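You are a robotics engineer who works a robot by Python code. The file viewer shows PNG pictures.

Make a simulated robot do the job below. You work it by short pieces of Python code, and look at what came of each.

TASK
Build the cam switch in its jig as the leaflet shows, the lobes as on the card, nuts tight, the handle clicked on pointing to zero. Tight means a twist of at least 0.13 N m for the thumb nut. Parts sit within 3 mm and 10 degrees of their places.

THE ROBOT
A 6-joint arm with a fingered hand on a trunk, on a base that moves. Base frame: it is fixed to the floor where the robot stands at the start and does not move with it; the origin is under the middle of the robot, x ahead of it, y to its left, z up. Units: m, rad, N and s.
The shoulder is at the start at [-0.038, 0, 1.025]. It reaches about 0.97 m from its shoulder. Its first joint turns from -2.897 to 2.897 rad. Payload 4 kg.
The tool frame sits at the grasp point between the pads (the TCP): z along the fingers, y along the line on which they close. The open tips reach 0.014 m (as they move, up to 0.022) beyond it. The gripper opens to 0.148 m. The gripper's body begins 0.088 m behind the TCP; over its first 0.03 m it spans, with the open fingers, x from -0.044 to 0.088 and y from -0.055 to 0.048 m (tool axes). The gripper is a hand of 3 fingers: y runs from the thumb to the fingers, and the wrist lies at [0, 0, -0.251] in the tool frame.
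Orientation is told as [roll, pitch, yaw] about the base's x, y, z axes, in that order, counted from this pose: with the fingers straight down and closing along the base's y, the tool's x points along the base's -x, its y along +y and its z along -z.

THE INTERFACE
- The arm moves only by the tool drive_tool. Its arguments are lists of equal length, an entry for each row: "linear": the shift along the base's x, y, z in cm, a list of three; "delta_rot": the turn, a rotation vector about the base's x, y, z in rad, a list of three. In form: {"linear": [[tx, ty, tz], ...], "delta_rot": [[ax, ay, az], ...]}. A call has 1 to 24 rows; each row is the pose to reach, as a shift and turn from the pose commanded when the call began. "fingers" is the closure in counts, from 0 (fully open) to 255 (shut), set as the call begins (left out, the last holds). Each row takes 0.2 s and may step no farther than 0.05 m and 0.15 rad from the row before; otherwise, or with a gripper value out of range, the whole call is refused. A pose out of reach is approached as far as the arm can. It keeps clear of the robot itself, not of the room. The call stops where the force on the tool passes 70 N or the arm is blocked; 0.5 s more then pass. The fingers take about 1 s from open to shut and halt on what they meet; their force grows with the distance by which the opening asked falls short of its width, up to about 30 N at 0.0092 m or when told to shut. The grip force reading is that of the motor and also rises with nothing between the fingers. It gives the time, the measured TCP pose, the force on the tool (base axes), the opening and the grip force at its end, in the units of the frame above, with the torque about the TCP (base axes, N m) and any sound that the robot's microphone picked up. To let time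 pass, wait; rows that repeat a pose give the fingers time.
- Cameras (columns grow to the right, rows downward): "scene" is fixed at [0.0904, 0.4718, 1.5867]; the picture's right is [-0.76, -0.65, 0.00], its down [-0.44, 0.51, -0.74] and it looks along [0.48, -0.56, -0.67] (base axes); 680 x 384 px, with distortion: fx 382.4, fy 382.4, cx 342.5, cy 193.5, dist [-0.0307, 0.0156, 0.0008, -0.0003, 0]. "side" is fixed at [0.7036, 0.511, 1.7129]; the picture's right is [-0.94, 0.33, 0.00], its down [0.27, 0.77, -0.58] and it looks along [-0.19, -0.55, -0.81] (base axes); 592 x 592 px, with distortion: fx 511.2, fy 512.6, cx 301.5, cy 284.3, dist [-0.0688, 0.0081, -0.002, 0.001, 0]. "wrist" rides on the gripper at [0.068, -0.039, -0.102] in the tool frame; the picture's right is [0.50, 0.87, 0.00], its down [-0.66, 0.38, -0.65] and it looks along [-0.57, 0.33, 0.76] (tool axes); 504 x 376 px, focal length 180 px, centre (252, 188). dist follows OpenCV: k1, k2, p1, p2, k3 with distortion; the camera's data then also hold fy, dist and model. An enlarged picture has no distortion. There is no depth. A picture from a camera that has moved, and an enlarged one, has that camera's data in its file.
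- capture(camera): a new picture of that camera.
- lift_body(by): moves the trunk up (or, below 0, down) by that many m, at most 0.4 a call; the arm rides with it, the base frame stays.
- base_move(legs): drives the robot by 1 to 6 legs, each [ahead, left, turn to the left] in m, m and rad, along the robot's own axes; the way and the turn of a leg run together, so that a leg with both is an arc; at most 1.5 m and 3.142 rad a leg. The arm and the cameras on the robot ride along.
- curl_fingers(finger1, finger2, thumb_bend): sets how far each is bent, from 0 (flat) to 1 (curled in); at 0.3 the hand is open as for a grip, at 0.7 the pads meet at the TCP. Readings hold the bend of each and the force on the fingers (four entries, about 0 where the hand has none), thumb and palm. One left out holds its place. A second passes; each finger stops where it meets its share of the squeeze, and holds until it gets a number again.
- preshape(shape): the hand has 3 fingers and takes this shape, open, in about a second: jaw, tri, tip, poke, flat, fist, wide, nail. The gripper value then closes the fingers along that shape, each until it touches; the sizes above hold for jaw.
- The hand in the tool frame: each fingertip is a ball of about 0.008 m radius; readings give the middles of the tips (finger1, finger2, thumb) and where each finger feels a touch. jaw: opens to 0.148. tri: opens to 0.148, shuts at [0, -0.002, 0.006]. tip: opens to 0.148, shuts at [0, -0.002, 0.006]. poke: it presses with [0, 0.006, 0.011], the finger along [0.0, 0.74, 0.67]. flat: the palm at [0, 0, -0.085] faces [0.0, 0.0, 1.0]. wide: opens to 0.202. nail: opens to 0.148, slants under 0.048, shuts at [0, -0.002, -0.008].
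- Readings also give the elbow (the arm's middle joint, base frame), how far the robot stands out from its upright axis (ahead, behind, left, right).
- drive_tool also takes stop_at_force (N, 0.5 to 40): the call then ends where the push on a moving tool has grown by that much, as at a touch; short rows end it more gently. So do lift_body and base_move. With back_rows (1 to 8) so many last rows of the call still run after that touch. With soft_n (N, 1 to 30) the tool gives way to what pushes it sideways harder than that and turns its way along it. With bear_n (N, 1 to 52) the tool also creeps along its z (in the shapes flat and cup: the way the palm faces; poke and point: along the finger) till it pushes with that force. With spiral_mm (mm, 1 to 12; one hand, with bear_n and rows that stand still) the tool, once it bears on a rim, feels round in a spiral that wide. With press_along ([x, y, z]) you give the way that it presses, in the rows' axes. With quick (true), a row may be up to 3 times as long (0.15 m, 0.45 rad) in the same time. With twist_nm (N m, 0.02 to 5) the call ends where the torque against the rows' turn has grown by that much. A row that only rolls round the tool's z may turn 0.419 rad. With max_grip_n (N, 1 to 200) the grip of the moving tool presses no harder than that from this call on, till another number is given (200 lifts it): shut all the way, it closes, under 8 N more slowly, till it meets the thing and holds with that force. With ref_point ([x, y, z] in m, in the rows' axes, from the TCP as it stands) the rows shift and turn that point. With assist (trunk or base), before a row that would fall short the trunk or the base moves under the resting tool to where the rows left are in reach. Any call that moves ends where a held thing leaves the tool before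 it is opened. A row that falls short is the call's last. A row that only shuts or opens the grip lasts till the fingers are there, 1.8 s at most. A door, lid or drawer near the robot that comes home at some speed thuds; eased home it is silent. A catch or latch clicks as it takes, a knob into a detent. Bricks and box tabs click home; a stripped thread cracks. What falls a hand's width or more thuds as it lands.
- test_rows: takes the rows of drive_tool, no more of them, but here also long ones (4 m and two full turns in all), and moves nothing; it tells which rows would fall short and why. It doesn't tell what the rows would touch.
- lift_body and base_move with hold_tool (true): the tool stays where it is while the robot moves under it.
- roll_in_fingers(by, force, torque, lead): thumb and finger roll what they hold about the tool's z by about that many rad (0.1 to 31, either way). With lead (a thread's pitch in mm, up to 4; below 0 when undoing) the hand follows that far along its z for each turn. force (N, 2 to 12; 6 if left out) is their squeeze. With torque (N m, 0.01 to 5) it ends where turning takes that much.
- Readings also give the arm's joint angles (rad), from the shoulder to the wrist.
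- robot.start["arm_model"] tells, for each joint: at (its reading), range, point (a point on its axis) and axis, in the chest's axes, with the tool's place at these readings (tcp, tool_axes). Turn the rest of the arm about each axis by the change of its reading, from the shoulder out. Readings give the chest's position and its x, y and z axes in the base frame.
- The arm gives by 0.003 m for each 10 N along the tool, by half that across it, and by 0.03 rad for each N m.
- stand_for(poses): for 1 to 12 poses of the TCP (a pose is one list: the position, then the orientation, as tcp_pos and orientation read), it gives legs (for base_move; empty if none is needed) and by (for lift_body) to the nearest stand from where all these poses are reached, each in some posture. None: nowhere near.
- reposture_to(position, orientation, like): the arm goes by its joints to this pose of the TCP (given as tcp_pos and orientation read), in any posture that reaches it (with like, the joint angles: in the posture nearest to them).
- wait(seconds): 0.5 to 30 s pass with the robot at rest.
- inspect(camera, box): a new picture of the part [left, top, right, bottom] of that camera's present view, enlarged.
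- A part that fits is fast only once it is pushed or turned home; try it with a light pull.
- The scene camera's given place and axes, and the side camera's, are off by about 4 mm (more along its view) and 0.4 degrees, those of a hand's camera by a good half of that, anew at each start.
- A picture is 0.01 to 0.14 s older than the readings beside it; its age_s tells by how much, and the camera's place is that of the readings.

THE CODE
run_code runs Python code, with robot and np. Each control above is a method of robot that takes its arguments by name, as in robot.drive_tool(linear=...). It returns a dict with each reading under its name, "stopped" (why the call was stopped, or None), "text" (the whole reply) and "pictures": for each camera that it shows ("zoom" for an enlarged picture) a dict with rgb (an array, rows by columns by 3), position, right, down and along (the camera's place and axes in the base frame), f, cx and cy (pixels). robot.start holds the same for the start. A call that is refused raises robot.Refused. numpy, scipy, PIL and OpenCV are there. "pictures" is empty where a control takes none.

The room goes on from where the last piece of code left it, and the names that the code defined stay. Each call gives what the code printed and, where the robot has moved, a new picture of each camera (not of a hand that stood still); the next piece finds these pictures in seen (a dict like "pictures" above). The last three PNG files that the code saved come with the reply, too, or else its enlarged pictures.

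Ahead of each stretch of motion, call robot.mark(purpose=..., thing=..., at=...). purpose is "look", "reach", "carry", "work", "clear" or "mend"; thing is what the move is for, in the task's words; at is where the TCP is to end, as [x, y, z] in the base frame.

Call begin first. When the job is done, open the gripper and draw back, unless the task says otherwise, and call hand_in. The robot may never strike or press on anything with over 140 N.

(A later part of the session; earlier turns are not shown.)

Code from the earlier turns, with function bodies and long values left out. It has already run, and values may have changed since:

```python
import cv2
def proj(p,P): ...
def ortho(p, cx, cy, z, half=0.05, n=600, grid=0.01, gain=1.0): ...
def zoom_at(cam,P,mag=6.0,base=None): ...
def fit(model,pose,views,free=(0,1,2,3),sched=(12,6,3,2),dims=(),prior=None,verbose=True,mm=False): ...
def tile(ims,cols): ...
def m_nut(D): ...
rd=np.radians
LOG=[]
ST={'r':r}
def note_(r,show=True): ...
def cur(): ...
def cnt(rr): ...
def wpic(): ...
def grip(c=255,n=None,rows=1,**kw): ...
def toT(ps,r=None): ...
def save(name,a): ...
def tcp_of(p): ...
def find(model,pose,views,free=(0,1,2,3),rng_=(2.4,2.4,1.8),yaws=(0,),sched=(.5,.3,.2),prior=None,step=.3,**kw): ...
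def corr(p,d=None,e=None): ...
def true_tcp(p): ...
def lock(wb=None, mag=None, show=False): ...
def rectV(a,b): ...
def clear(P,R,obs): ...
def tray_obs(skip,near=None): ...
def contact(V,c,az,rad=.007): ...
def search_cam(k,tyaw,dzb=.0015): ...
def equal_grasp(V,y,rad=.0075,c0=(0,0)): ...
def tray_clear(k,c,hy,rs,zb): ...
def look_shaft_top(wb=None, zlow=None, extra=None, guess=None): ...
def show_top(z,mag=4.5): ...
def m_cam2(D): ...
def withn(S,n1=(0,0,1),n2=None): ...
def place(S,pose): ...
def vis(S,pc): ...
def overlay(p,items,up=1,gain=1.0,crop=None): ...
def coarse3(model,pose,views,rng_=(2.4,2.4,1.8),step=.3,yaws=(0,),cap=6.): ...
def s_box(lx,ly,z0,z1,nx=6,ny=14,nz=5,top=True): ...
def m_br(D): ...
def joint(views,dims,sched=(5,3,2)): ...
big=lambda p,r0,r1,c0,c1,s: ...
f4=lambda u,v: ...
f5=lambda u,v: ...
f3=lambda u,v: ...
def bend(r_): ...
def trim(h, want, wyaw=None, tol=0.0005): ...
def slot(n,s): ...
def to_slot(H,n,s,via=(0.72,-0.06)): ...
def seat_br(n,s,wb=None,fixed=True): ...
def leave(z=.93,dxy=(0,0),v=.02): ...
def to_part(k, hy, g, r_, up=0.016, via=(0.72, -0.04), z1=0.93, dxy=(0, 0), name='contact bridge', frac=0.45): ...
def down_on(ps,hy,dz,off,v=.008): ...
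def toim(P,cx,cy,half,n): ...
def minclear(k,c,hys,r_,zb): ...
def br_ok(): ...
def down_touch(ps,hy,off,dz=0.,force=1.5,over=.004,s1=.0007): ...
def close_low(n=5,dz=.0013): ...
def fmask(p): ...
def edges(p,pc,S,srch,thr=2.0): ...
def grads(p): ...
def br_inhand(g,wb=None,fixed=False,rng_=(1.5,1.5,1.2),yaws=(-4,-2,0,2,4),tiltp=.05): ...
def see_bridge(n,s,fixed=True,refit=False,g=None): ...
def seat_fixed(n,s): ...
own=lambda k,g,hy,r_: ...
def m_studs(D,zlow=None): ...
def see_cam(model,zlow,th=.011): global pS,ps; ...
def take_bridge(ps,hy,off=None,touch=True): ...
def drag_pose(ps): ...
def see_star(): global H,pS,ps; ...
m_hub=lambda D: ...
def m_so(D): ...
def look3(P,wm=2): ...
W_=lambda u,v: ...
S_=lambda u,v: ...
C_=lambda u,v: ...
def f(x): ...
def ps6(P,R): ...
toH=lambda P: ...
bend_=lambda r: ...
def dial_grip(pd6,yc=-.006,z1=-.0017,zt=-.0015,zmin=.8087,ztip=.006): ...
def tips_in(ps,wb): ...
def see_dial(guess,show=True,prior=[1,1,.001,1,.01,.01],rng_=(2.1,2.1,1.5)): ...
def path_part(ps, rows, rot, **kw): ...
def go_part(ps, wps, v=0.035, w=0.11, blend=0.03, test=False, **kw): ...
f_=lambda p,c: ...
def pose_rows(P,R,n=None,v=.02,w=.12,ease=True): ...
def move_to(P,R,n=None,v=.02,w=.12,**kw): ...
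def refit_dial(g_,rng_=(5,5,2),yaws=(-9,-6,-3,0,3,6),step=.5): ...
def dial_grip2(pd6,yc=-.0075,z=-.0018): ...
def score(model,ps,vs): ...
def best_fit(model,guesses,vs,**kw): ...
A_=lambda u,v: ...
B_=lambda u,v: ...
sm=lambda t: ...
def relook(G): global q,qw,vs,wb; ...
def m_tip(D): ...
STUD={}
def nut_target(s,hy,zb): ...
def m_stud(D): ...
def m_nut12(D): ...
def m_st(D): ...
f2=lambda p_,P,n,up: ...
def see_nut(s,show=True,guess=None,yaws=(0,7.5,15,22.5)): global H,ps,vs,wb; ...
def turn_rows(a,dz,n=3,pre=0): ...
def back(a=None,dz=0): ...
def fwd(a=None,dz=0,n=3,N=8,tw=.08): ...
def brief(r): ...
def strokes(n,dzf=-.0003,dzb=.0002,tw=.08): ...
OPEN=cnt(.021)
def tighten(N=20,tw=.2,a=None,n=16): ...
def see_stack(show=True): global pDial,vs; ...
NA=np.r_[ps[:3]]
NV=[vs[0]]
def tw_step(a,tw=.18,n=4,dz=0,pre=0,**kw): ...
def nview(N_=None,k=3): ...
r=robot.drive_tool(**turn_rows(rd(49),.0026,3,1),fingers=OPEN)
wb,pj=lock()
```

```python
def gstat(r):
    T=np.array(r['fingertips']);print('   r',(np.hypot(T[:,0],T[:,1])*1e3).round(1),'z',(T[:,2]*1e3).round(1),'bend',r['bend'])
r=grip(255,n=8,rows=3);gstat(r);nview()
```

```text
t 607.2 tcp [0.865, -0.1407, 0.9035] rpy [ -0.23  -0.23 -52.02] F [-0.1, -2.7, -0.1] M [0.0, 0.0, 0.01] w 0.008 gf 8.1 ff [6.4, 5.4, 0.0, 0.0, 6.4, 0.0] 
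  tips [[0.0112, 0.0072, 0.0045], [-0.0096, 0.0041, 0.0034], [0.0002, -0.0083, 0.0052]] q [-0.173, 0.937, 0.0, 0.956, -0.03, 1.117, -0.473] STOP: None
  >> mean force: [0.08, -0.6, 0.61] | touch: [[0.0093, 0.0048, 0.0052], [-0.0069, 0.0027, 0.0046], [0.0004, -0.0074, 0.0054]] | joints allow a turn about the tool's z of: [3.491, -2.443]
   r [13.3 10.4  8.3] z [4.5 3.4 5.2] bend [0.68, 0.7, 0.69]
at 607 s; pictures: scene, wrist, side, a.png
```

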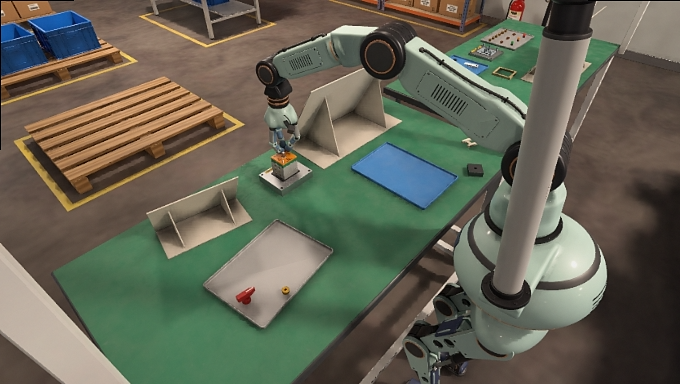

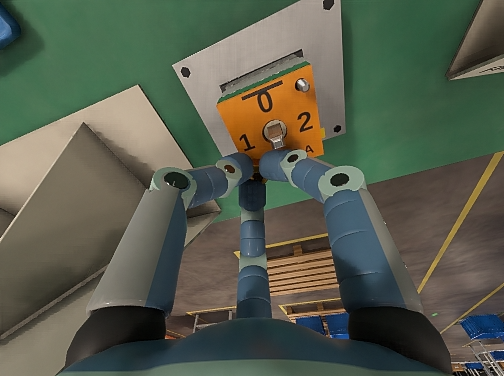

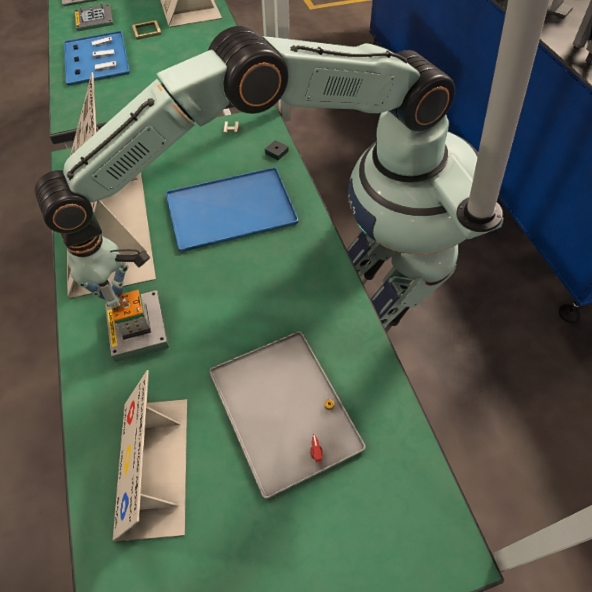

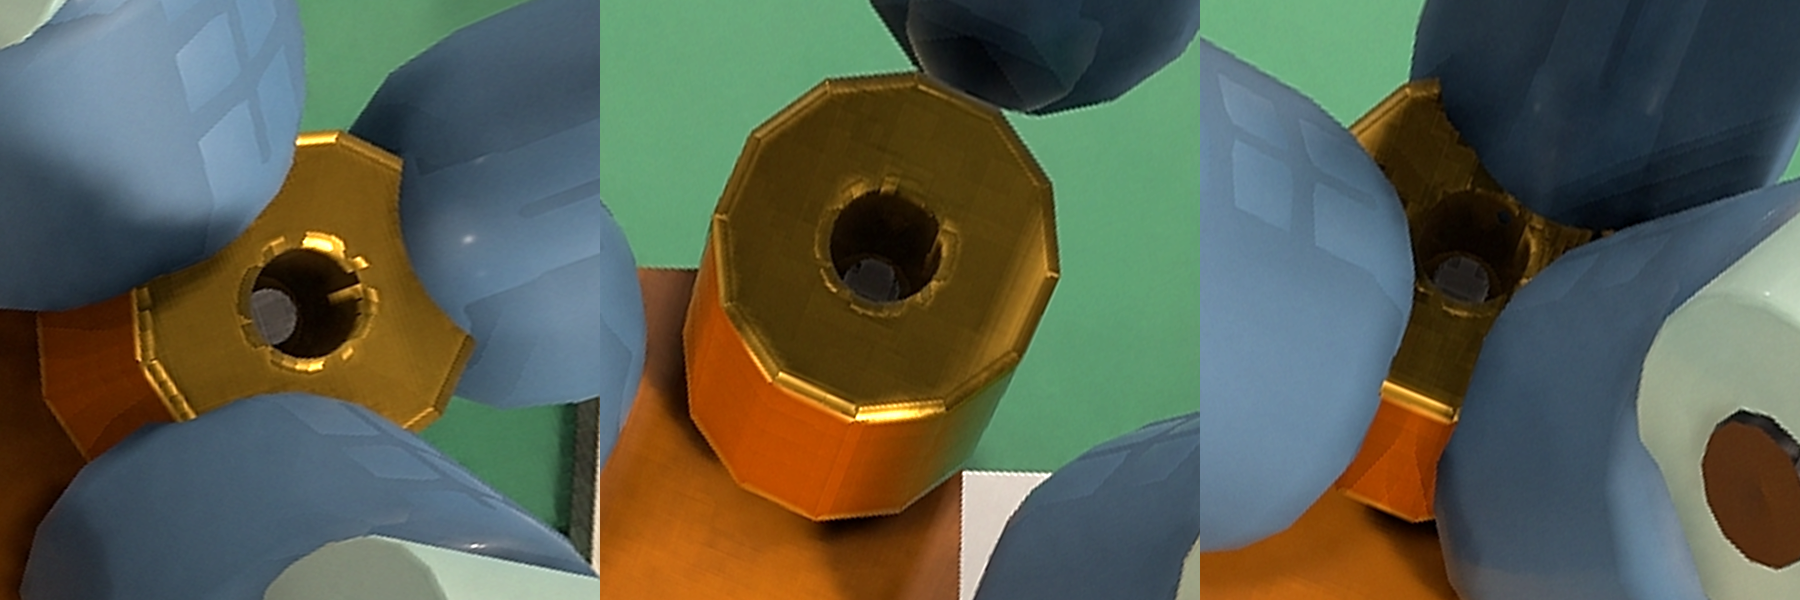

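```python
r=tw_step(26,.135,2,0);gstat(r)
Ms=[r['moment'][2]]
r=robot.wait(seconds=.5);note_(r);gstat(r)
nview()
```

```text
t 608.1 tcp [0.8651, -0.1404, 0.9044] rpy [-6.000e-02 -1.700e-01 -7.804e+01] F [-2.1, -2.3, 1.6] M [0.06, 0.07, 0.01] w 0.0076 gf 8.3 ff [6.6, 4.3, 0.0, 0.0, 8.0, 0.0] 
  tips [[0.0137, 0.005, 0.0055], [-0.0073, 0.0037, 0.0043], [-0.0003, -0.0079, 0.005]] q [-0.175, 0.937, 0.0, 0.953, -0.03, 1.122, -0.017] STOP: None
  >> touch: [[0.0112, 0.0041, 0.0049], [-0.0059, 0.0028, 0.0036], [0.0014, -0.0059, 0.0049]] | joints allow a turn about the tool's z of: [2.967, -2.967]
   r [14.6  8.2  7.9] z [5.5 4.3 5. ] bend [0.67, 0.7, 0.69]
t 608.6 tcp [0.8653, -0.1407, 0.9042] rpy [-6.000e-02 -1.700e-01 -7.804e+01] F [-1.6, -4.5, 4.4] M [0.0, -0.05, 0.07] w 0.0076 gf 8.1 ff [6.8, 4.1, 0.0, 0.0, 7.8, 0.0] 
  tips [[0.0137, 0.005, 0.0055], [-0.0082, 0.003, 0.0054], [-0.0003, -0.0091, 0.0055]] q [-0.173, 0.939, 0.0, 0.953, -0.03, 1.122, -0.019] STOP: None
  >> mean force: [-1.55, -3.35, 2.43] | touch: [[0.0102, 0.0041, 0.0049], [-0.0059, 0.0021, 0.0037], [0.0005, -0.007, 0.0056]]
   r [14.6  8.7  9.1] z [5.5 5.4 5.5] bend [0.67, 0.7, 0.69]
at 609 s; pictures: scene, wrist, side, a.png
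```

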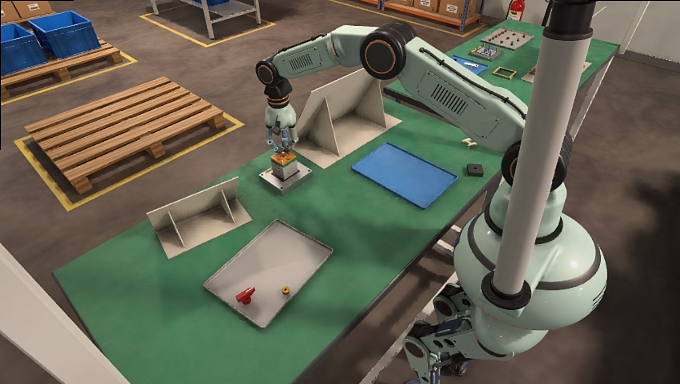

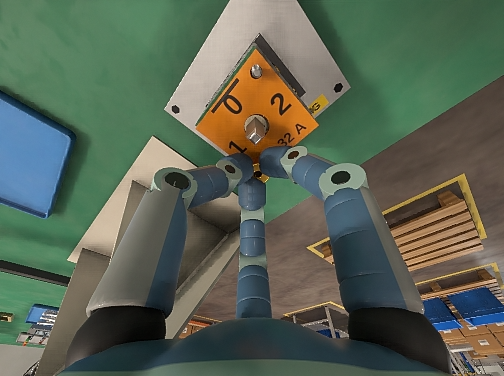

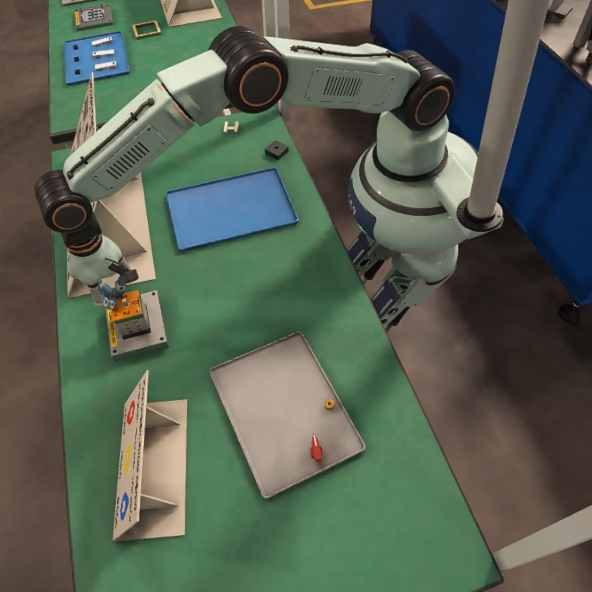

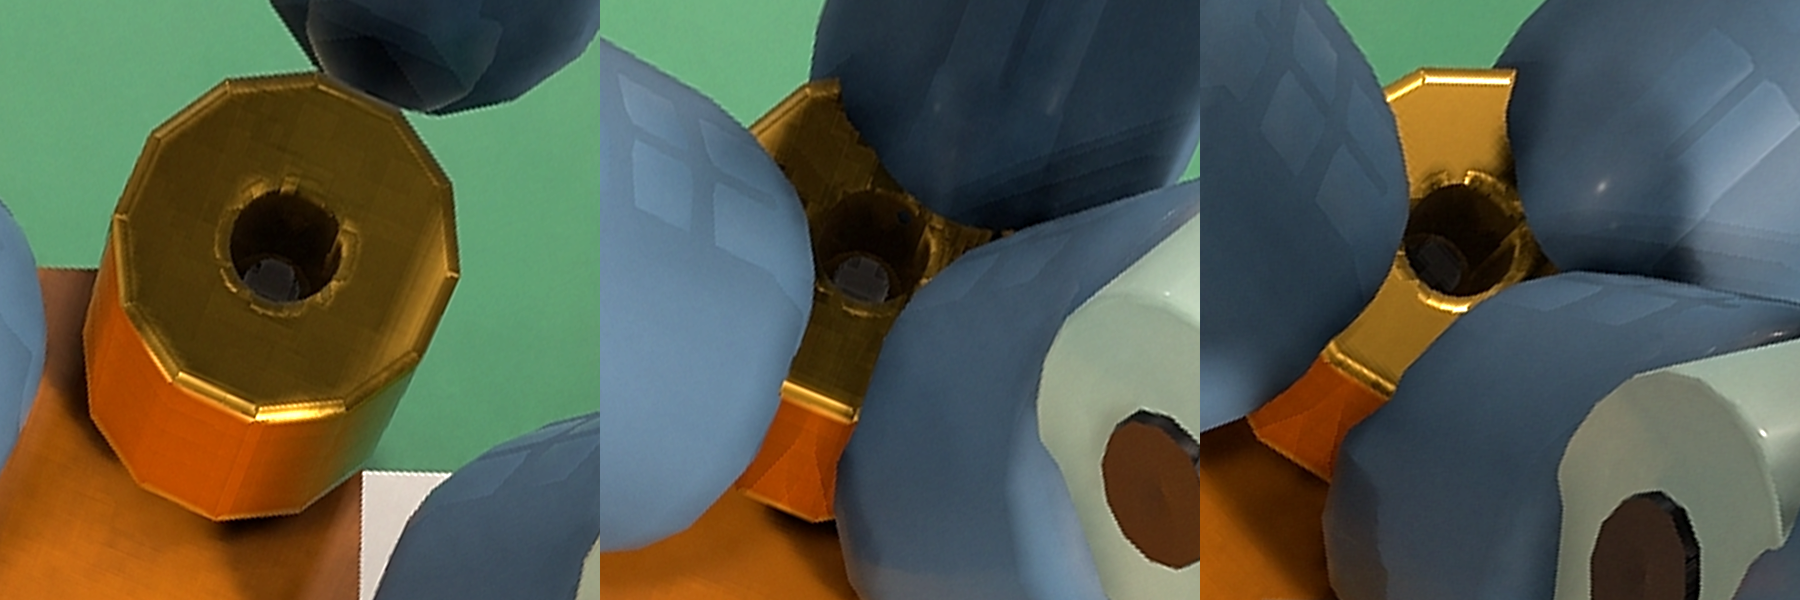

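```python
a=rd(-50.5)-cur()[1][2]
r=robot.drive_tool(**turn_rows(a,0,2,1),fingers=OPEN);ST['yaw']+=a;note_(r)
nview()
see_nut(STUD['A'],guess=np.r_[NA,0,0,0]);print(true_tcp(wb))
```

```text
t 612.9 tcp [0.8663, -0.1404, 0.9051] rpy [  0.    -0.06 -50.02] F [-0.4, -1.2, 0.3] M [0.0, -0.01, -0.02] w 0.0259 gf 0.0 ff [0.1, 0.0, 0.1, 0.0, 0.0, 0.1] 
  tips [[0.0185, 0.0105, 0.0064], [-0.0191, 0.0117, 0.0064], [-0.0001, -0.0218, 0.005]] q [-0.175, 0.937, 0.0, 0.955, -0.03, 1.119, -0.508] STOP: None
  >> joints allow a turn about the tool's z of: [3.491, -2.443]
lock [-0.35 -0.37  0.56 -0.01  0.16 -0.76] n 103 / 144
score 118 in hand [ 0.11 -0.11 -3.53] nut top - stud tip [0.35 0.42 3.42] top over dial 12.15 yaw mod 30 12.7 tilt [-0.5 -1.5]
{'tcp_pos': array([ 0.86716287, -0.14020999,  0.90464096]), 'orientation': array([-0.00206248, -0.0024955 , -0.87863778])}
at 614 s; pictures: scene, wrist, side, a.png
```

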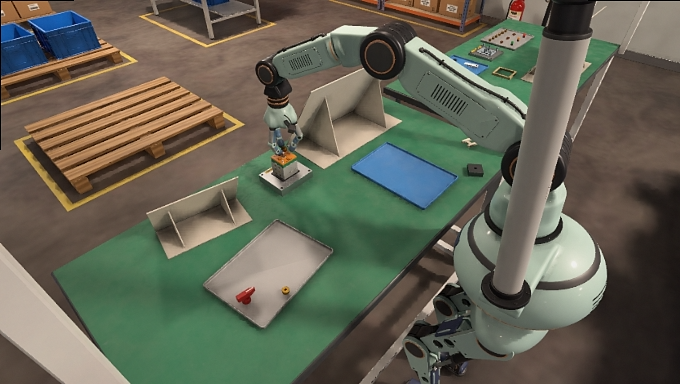

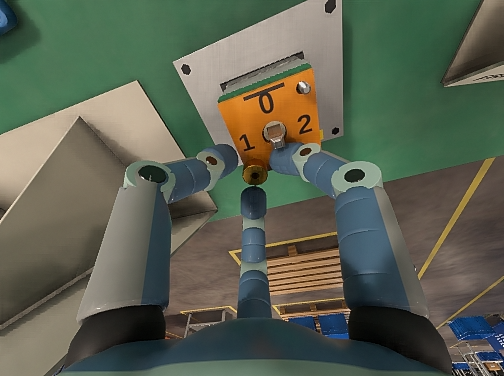

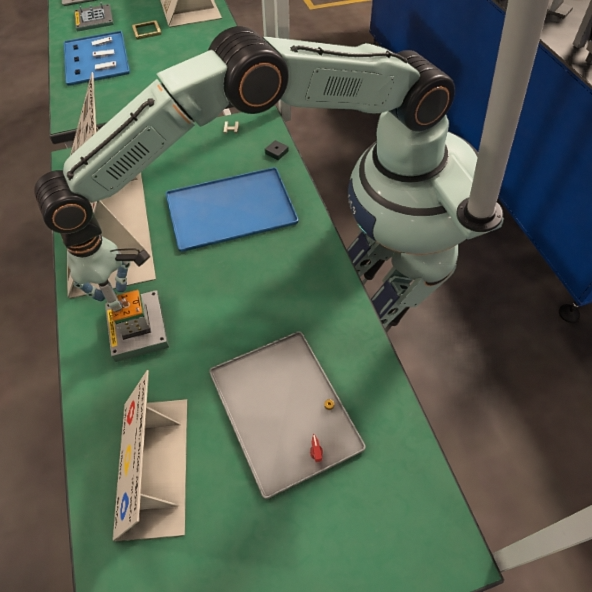

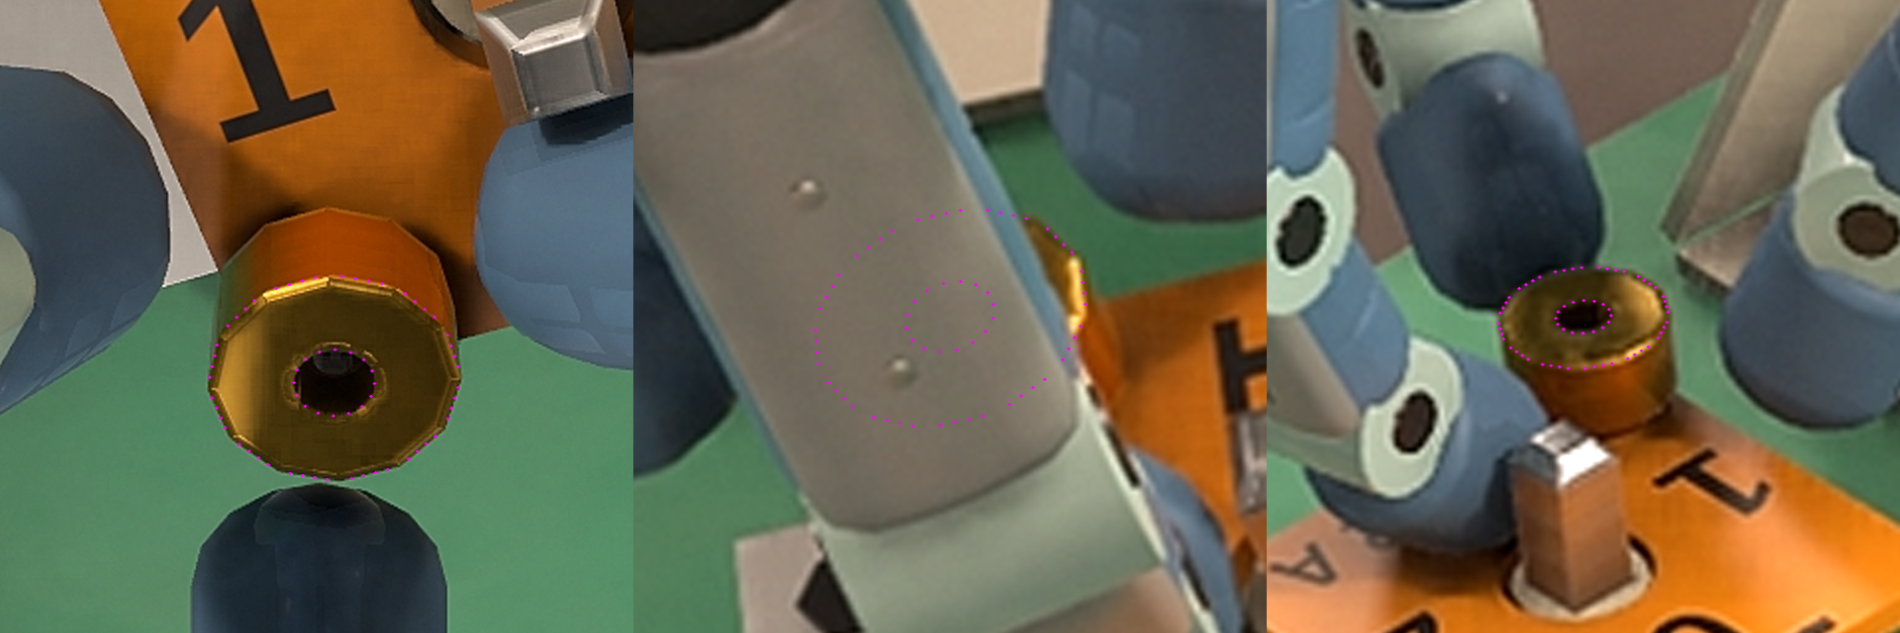

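```python
def yaw_nut(N_=None,show=True):
    # nut's turn (mod 30 deg) from the hand camera alone
    N_=NA if N_ is None else N_
    wb=wpic();p=zoom_at('wrist',N_-[0,0,.006],5,wb);NV.append(p)
    q=find(m_nut,np.r_[N_,0,0,0],[p],free=(0,1),rng_=(3,3,0),verbose=False);R_=[]
    for y0 in (0,6,12,18,24):
        q[3]=rd(y0);q2=fit(m_nut12,q,[p],free=(0,1,2,3),sched=(.5,.3,.2),mm=True,prior=[1,1,.002,1,.03,.03],verbose=False);R_.append((score(m_nut12,q2,[p]),q2))
    sc,q=max(R_,key=lambda t:t[0]);h=toT(q,tcp_of(corr(p)))[0]
    print('nut score',sc,'yaw mod 30',(np.degrees(q[3])%30).round(1),'in hand',(h*1e3).round(2))
    if show: save('a.png',tile([ortho(p_,N_[0],N_[1],N_[2],half=.016,n=600,grid=0,gain=1.6) for p_ in NV[-3:]],3))
    return q
def snug(N=8,tw=.135,a=51,n=3,pre=1,c=255,dz=0,hold=1):
    rows=turn_rows(-rd(a),dz,n,pre)
    for k in rows: rows[k]+= [rows[k][-1]]*hold
    y0=cur()[1][2];t0=ST['r']['clock']
    r=robot.drive_tool(**rows,fingers=c,max_grip_n=N,twist_nm=tw);y=r['orientation'][2];y+=2*np.pi*round((y0-y)/(2*np.pi));ST['yaw']=y
    b=(y0-y) if r['stopped'] else rd(a)
    r2=robot.drive_tool(**turn_rows(b,-dz,max(1,int(np.ceil(abs(b)/.33))),1),fingers=OPEN)
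    note_(r);gstat(r);ST['yaw']=y0;note_(r2,False);brief(r2);return r
try: yaw_nut(show=False)
except Exception as e: print('ERR',e)
r=snug()
yaw_nut()
```

```text
nut score 55 yaw mod 30 12.5 in hand [-3.55 -0.43  2.13]
t 615.7 tcp [0.8661, -0.1387, 0.9043] rpy [   0.11    0.11 -101.36] F [-1.2, 0.9, 1.0] M [-0.03, 0.01, 0.09] w 0.0075 gf 8.3 ff [7.4, 7.9, 0.0, 0.1, 6.4, 0.0] 
  tips [[0.0116, 0.0029, 0.0043], [-0.0073, 0.0082, 0.0053], [-0.0003, -0.0097, 0.005]] q [-0.173, 0.934, 0.0, 0.963, -0.024, 1.112, 0.384] STOP: None
  >> touch: [[0.0088, 0.0024, 0.0055], [-0.0059, 0.0052, 0.0042], [-0.0002, -0.0067, 0.005]] | joints allow a turn about the tool's z of: [2.618, -3.316]
   r [12.  11.   9.7] z [4.3 5.3 5. ] bend [0.68, 0.69, 0.68]
t 617.7 z 0.9047 yaw -50.1 F [0.3, 0.2, 0.4] M [0.01, -0.01, -0.01] ff [0.2, 0.0, 0.1, 0.0, 0.1, 0.0] 
nut score 54 yaw mod 30 14.9 in hand [-3.66  0.15  1.94]
at 618 s; pictures: scene, wrist, side, a.png
```

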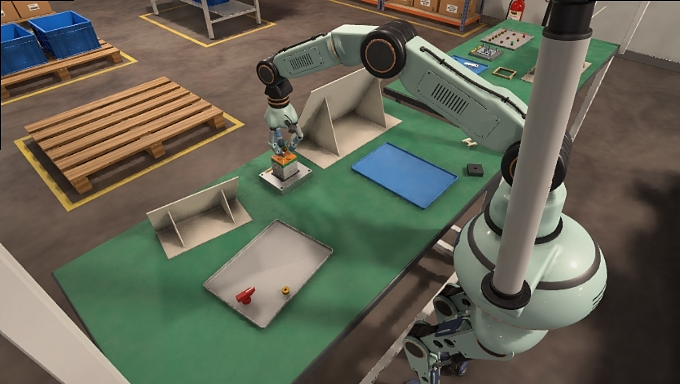

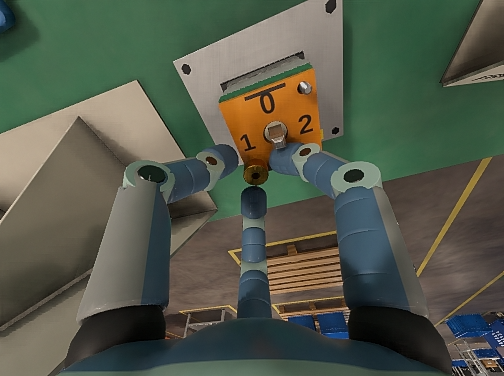

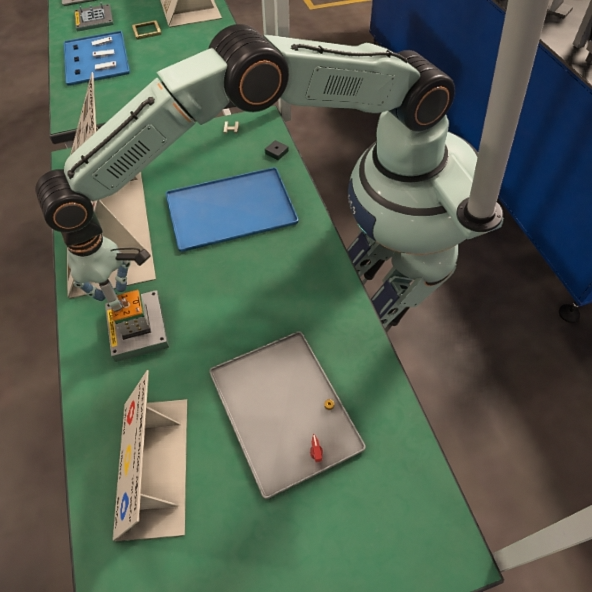

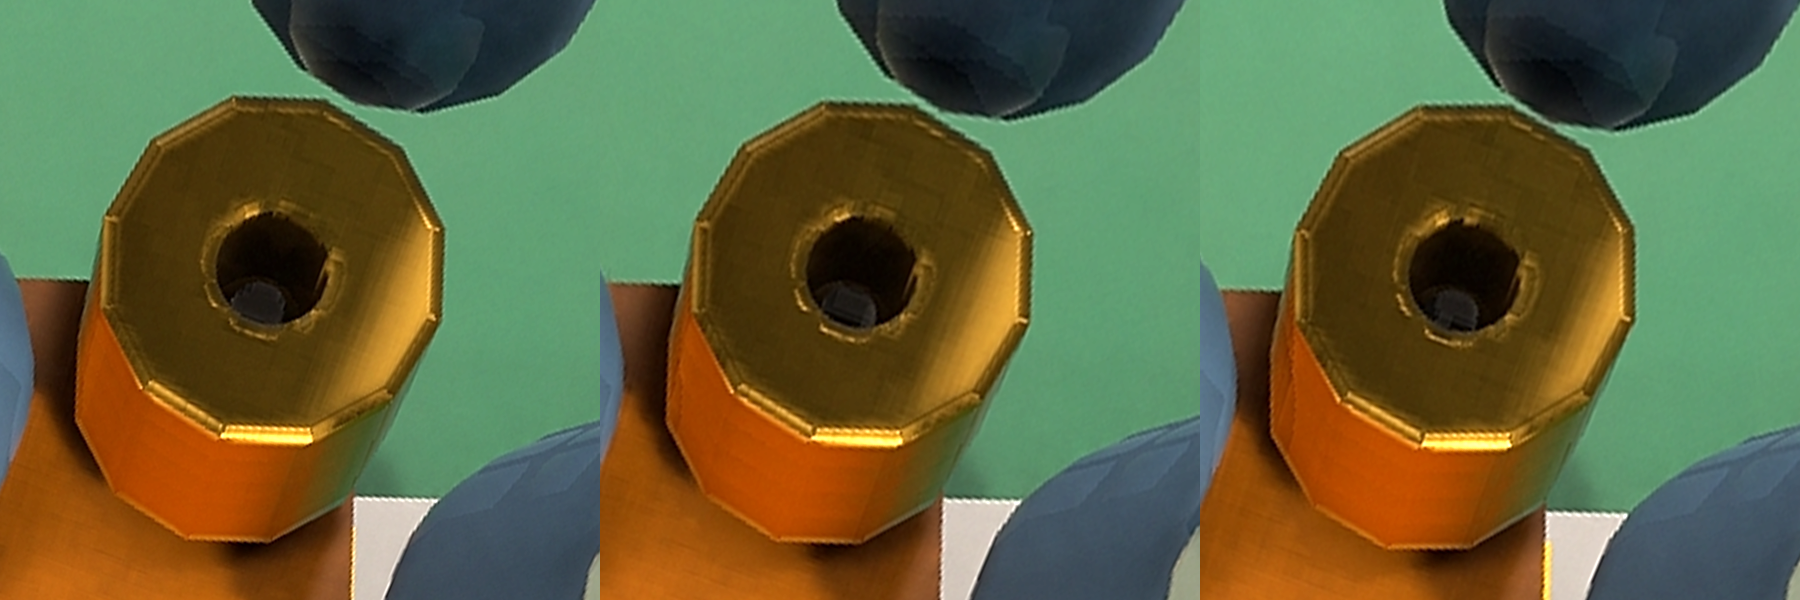

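```python
r=snug(N=12,c=cnt(.0122),tw=.135)
yaw_nut()
```

```text
t 621.1 tcp [0.8648, -0.1391, 0.9051] rpy [   0.11   -0.34 -100.61] F [-0.3, 1.9, 0.0] M [0.0, -0.01, 0.16] w 0.0117 gf 12.1 ff [10.5, 12.6, 0.0, 0.0, 9.2, 0.0] 
  tips [[0.0104, 0.003, 0.0035], [-0.0109, 0.0061, 0.0045], [-0.0001, -0.0114, 0.0049]] q [-0.175, 0.935, 0.0, 0.96, -0.031, 1.115, 0.377] STOP: stopped in row 5: the torque grew by the amount asked; the commanded pose is now the measured one
  >> touch: [[0.0079, 0.0018, 0.0044], [-0.0089, 0.0044, 0.0057], [0.0002, -0.008, 0.0048]] | joints allow a turn about the tool's z of: [2.618, -3.316] | stopped in row 5: the torque grew by the amount asked; the commanded pose is now the measured one
   r [10.8 12.5 11.4] z [3.5 4.5 4.9] bend [0.69, 0.68, 0.67]
t 623.7 z 0.9048 yaw -50.5 F [0.2, 0.2, 1.2] M [0.04, 0.0, 0.03] ff [0.1, 0.1, 0.0, 0.0, 0.0, 0.0] 
nut score 52 yaw mod 30 13.3 in hand [-3.22 -1.08  2.62]
at 624 s; pictures: scene, wrist, side, a.png
```

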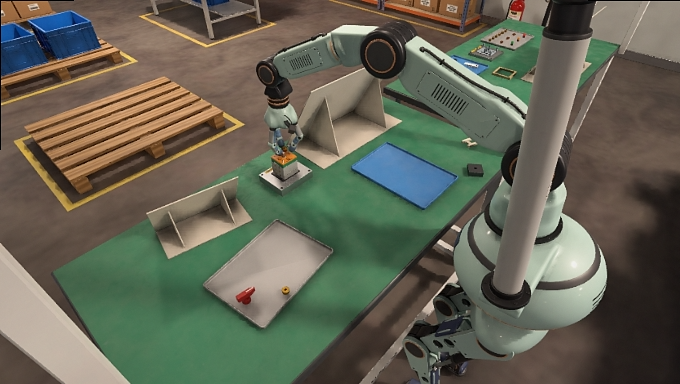

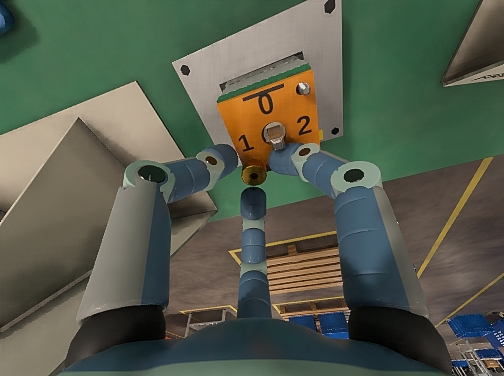

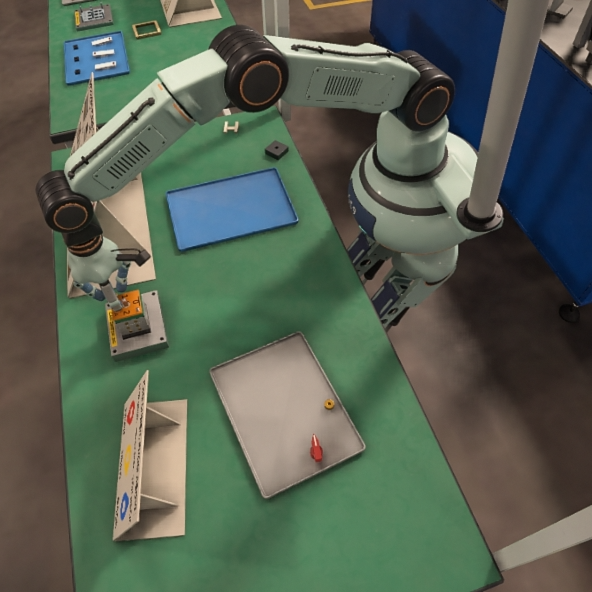

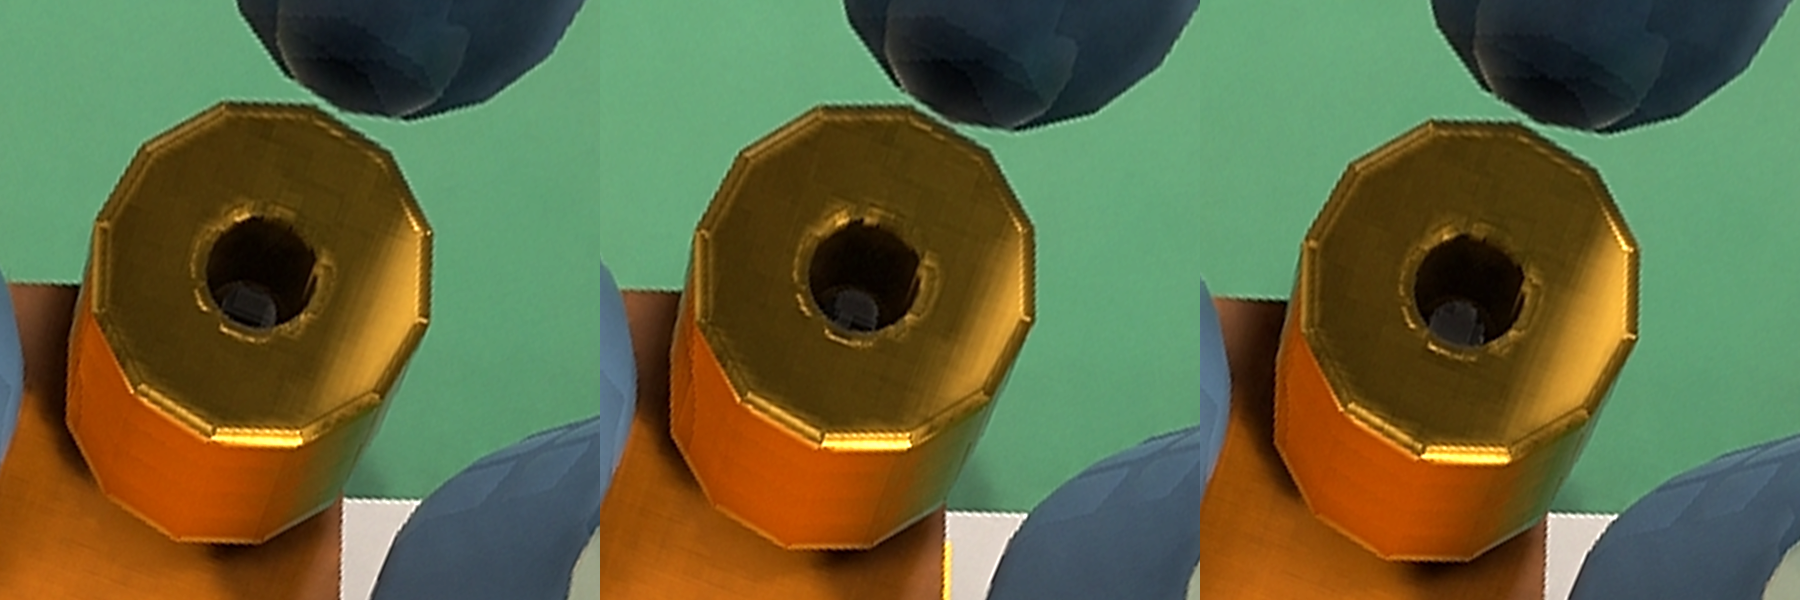

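```python
r=snug(N=13.5,c=cnt(.0119),tw=.165)
yaw_nut()
```

```text
t 629.7 tcp [0.8665, -0.1404, 0.9035] rpy [   0.23   -0.17 -101.47] F [3.4, -1.0, 1.3] M [0.06, 0.16, 0.06] w 0.0079 gf 5.7 ff [4.1, 5.3, 0.1, 0.0, 7.0, 0.0] 
  tips [[0.0116, 0.0056, 0.0042], [-0.0037, 0.0081, 0.005], [0.0005, -0.0113, 0.0064]] q [-0.175, 0.935, 0.0, 0.958, -0.031, 1.114, 0.391] STOP: None
  >> touch: [[0.0085, 0.0044, 0.0048], [-0.0037, 0.0067, 0.0047], [0.0011, -0.0103, 0.0055]] | joints allow a turn about the tool's z of: [2.618, -3.316]
   r [12.9  8.9 11.3] z [4.2 5.  6.4] bend [0.69, 0.71, 0.68]
t 631.7 z 0.9050 yaw -50.4 F [-0.3, 0.7, 2.3] M [0.03, 0.01, 0.0] ff [0.1, 0.0, 0.1, 0.0, 0.0, 0.1] 
nut score 53 yaw mod 30 11.9 in hand [-2.65 -0.38  2.23]
at 632 s; pictures: scene, wrist, side, a.png
```

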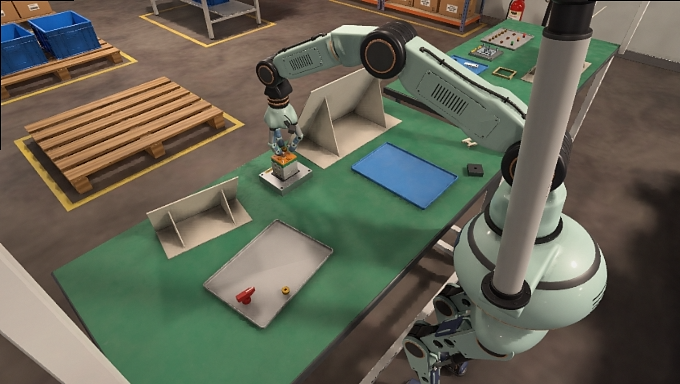

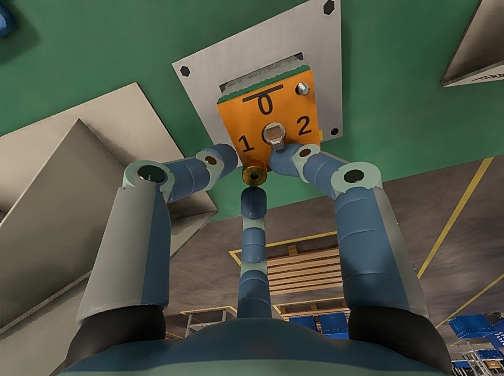

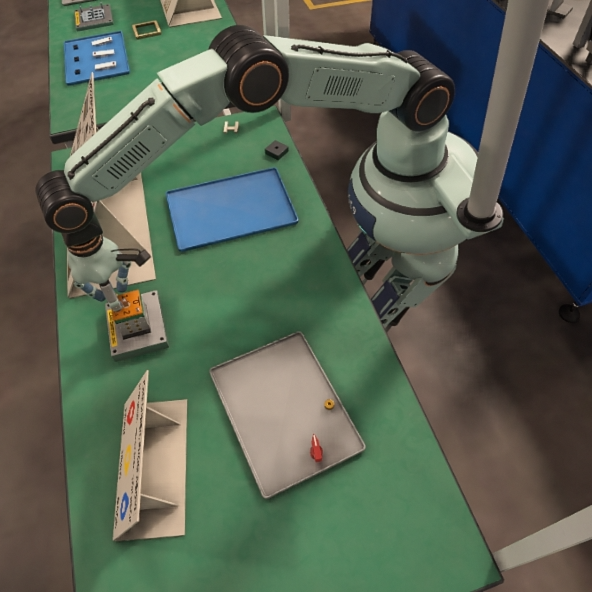

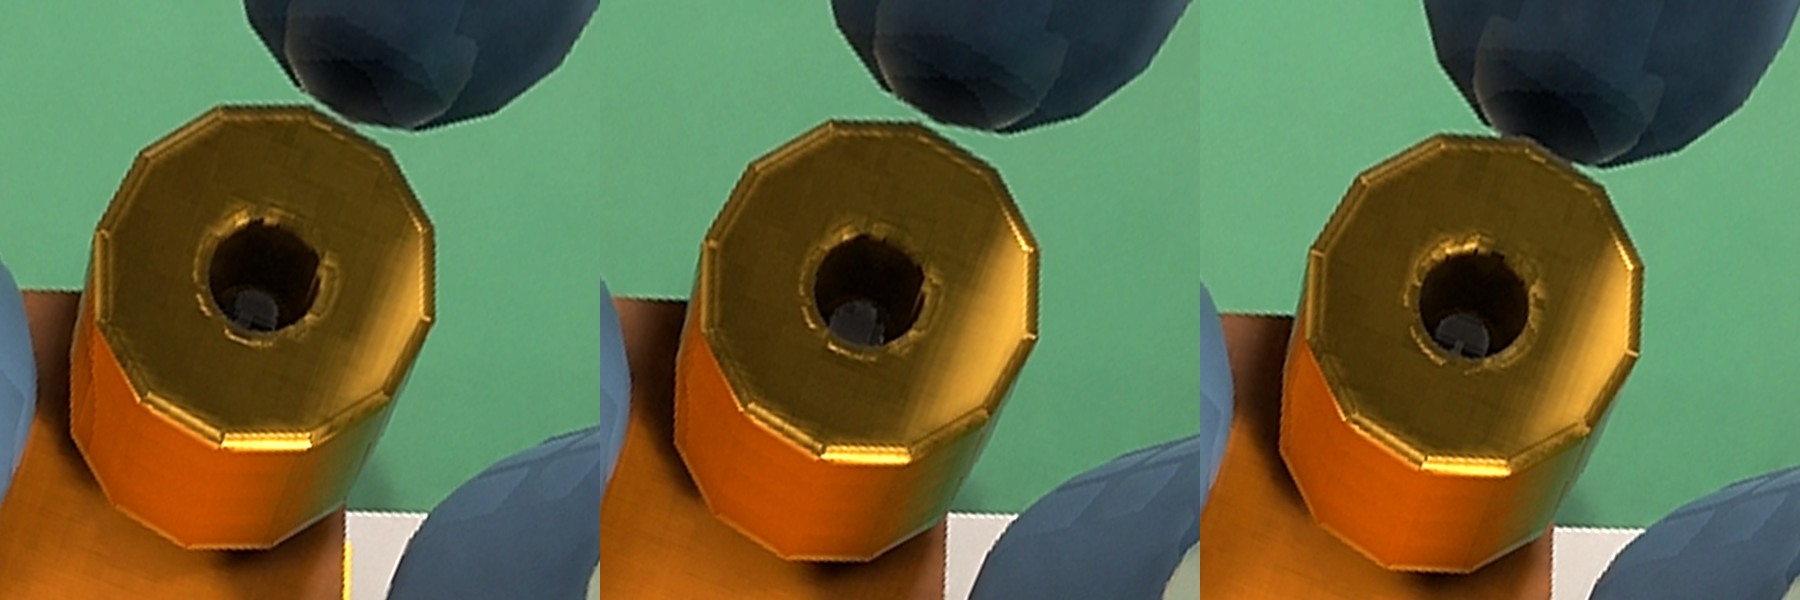

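```python
def nut_polar(p,N_):
    q=find(m_nut,np.r_[N_,0,0,0],[p],free=(0,1),rng_=(3,3,0),verbose=False);R_=[]
    for y0 in (0,6,12,18,24):
        q[3]=rd(y0);q2=fit(m_nut12,q,[p],free=(0,1,2,3),sched=(.5,.3,.2),mm=True,prior=[1,1,.002,1,.03,.03],verbose=False);R_.append((score(m_nut12,q2,[p]),q2))
    sc,q=max(R_,key=lambda t:t[0]);pc=corr(p)
    s=np.linspace(.0095,-.0095,560);X,Y=np.meshgrid(q[0]+s,q[1]+s,indexing='ij')
    uv=proj(pc,np.stack([X.ravel(),Y.ravel(),np.full(X.size,q[2])],-1)).reshape(560,560,2).astype(np.float32)
    im=cv2.remap(p['rgb'],uv[...,0],uv[...,1],cv2.INTER_CUBIC).astype(np.float32)
    g=np.log(im.mean(2)+4);hp=cv2.GaussianBlur(g,(0,0),2.5)-cv2.GaussianBlur(g,(0,0),14)
    return q,hp
HP=[nut_polar(p,NA) for p in NV[-5:]]
print([np.degrees(q[3]).round(1)%30 for q,_ in HP])
save('a.png',tile([np.repeat(np.clip(128+hp*1500,0,255)[...,None],3,2) for _,hp in HP],3))
```

```text
[np.float64(12.5), np.float64(12.5), np.float64(14.9), np.float64(13.3), np.float64(11.9)]
at 632 s; pictures: a.png
```

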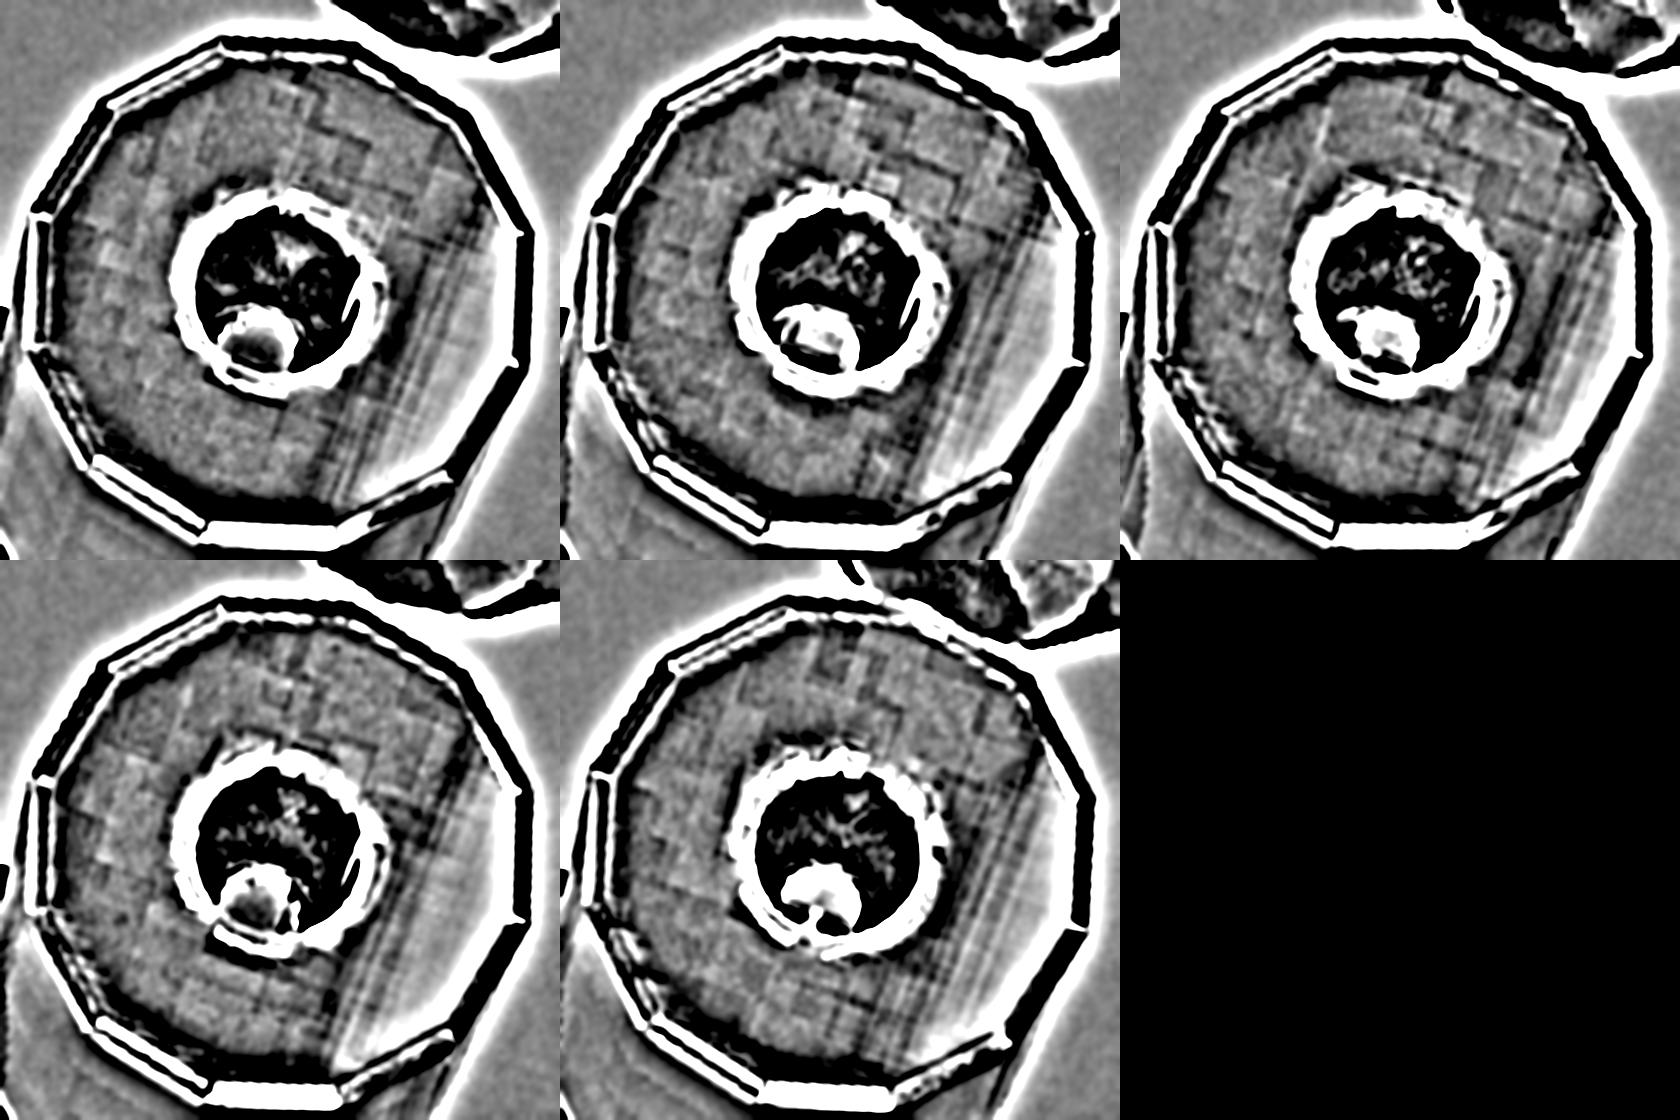

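```python
def hole_view(p,q,half=.0048,n=470,g=2.6):
    pc=corr(p);s=np.linspace(half,-half,n);X,Y=np.meshgrid(q[0]+s,q[1]+s,indexing='ij')
    uv=proj(pc,np.stack([X.ravel(),Y.ravel(),np.full(X.size,q[2])],-1)).reshape(n,n,2).astype(np.float32)
    im=cv2.remap(p['rgb'],uv[...,0],uv[...,1],cv2.INTER_CUBIC).astype(np.float32)
    return np.clip(255*(im/255*g)**.75,0,255)
print(len(NV))
ims=[]
for p in NV[-8:]:
    q,_=nut_polar(p,NA);ims.append(hole_view(p,q));print(np.degrees(q[3]).round(1)%30)
save('a.png',tile(ims,4))
```

```text
11
20.1
22.5
13.7
12.5
12.5
14.9
13.3
11.9
at 632 s; pictures: a.png
```

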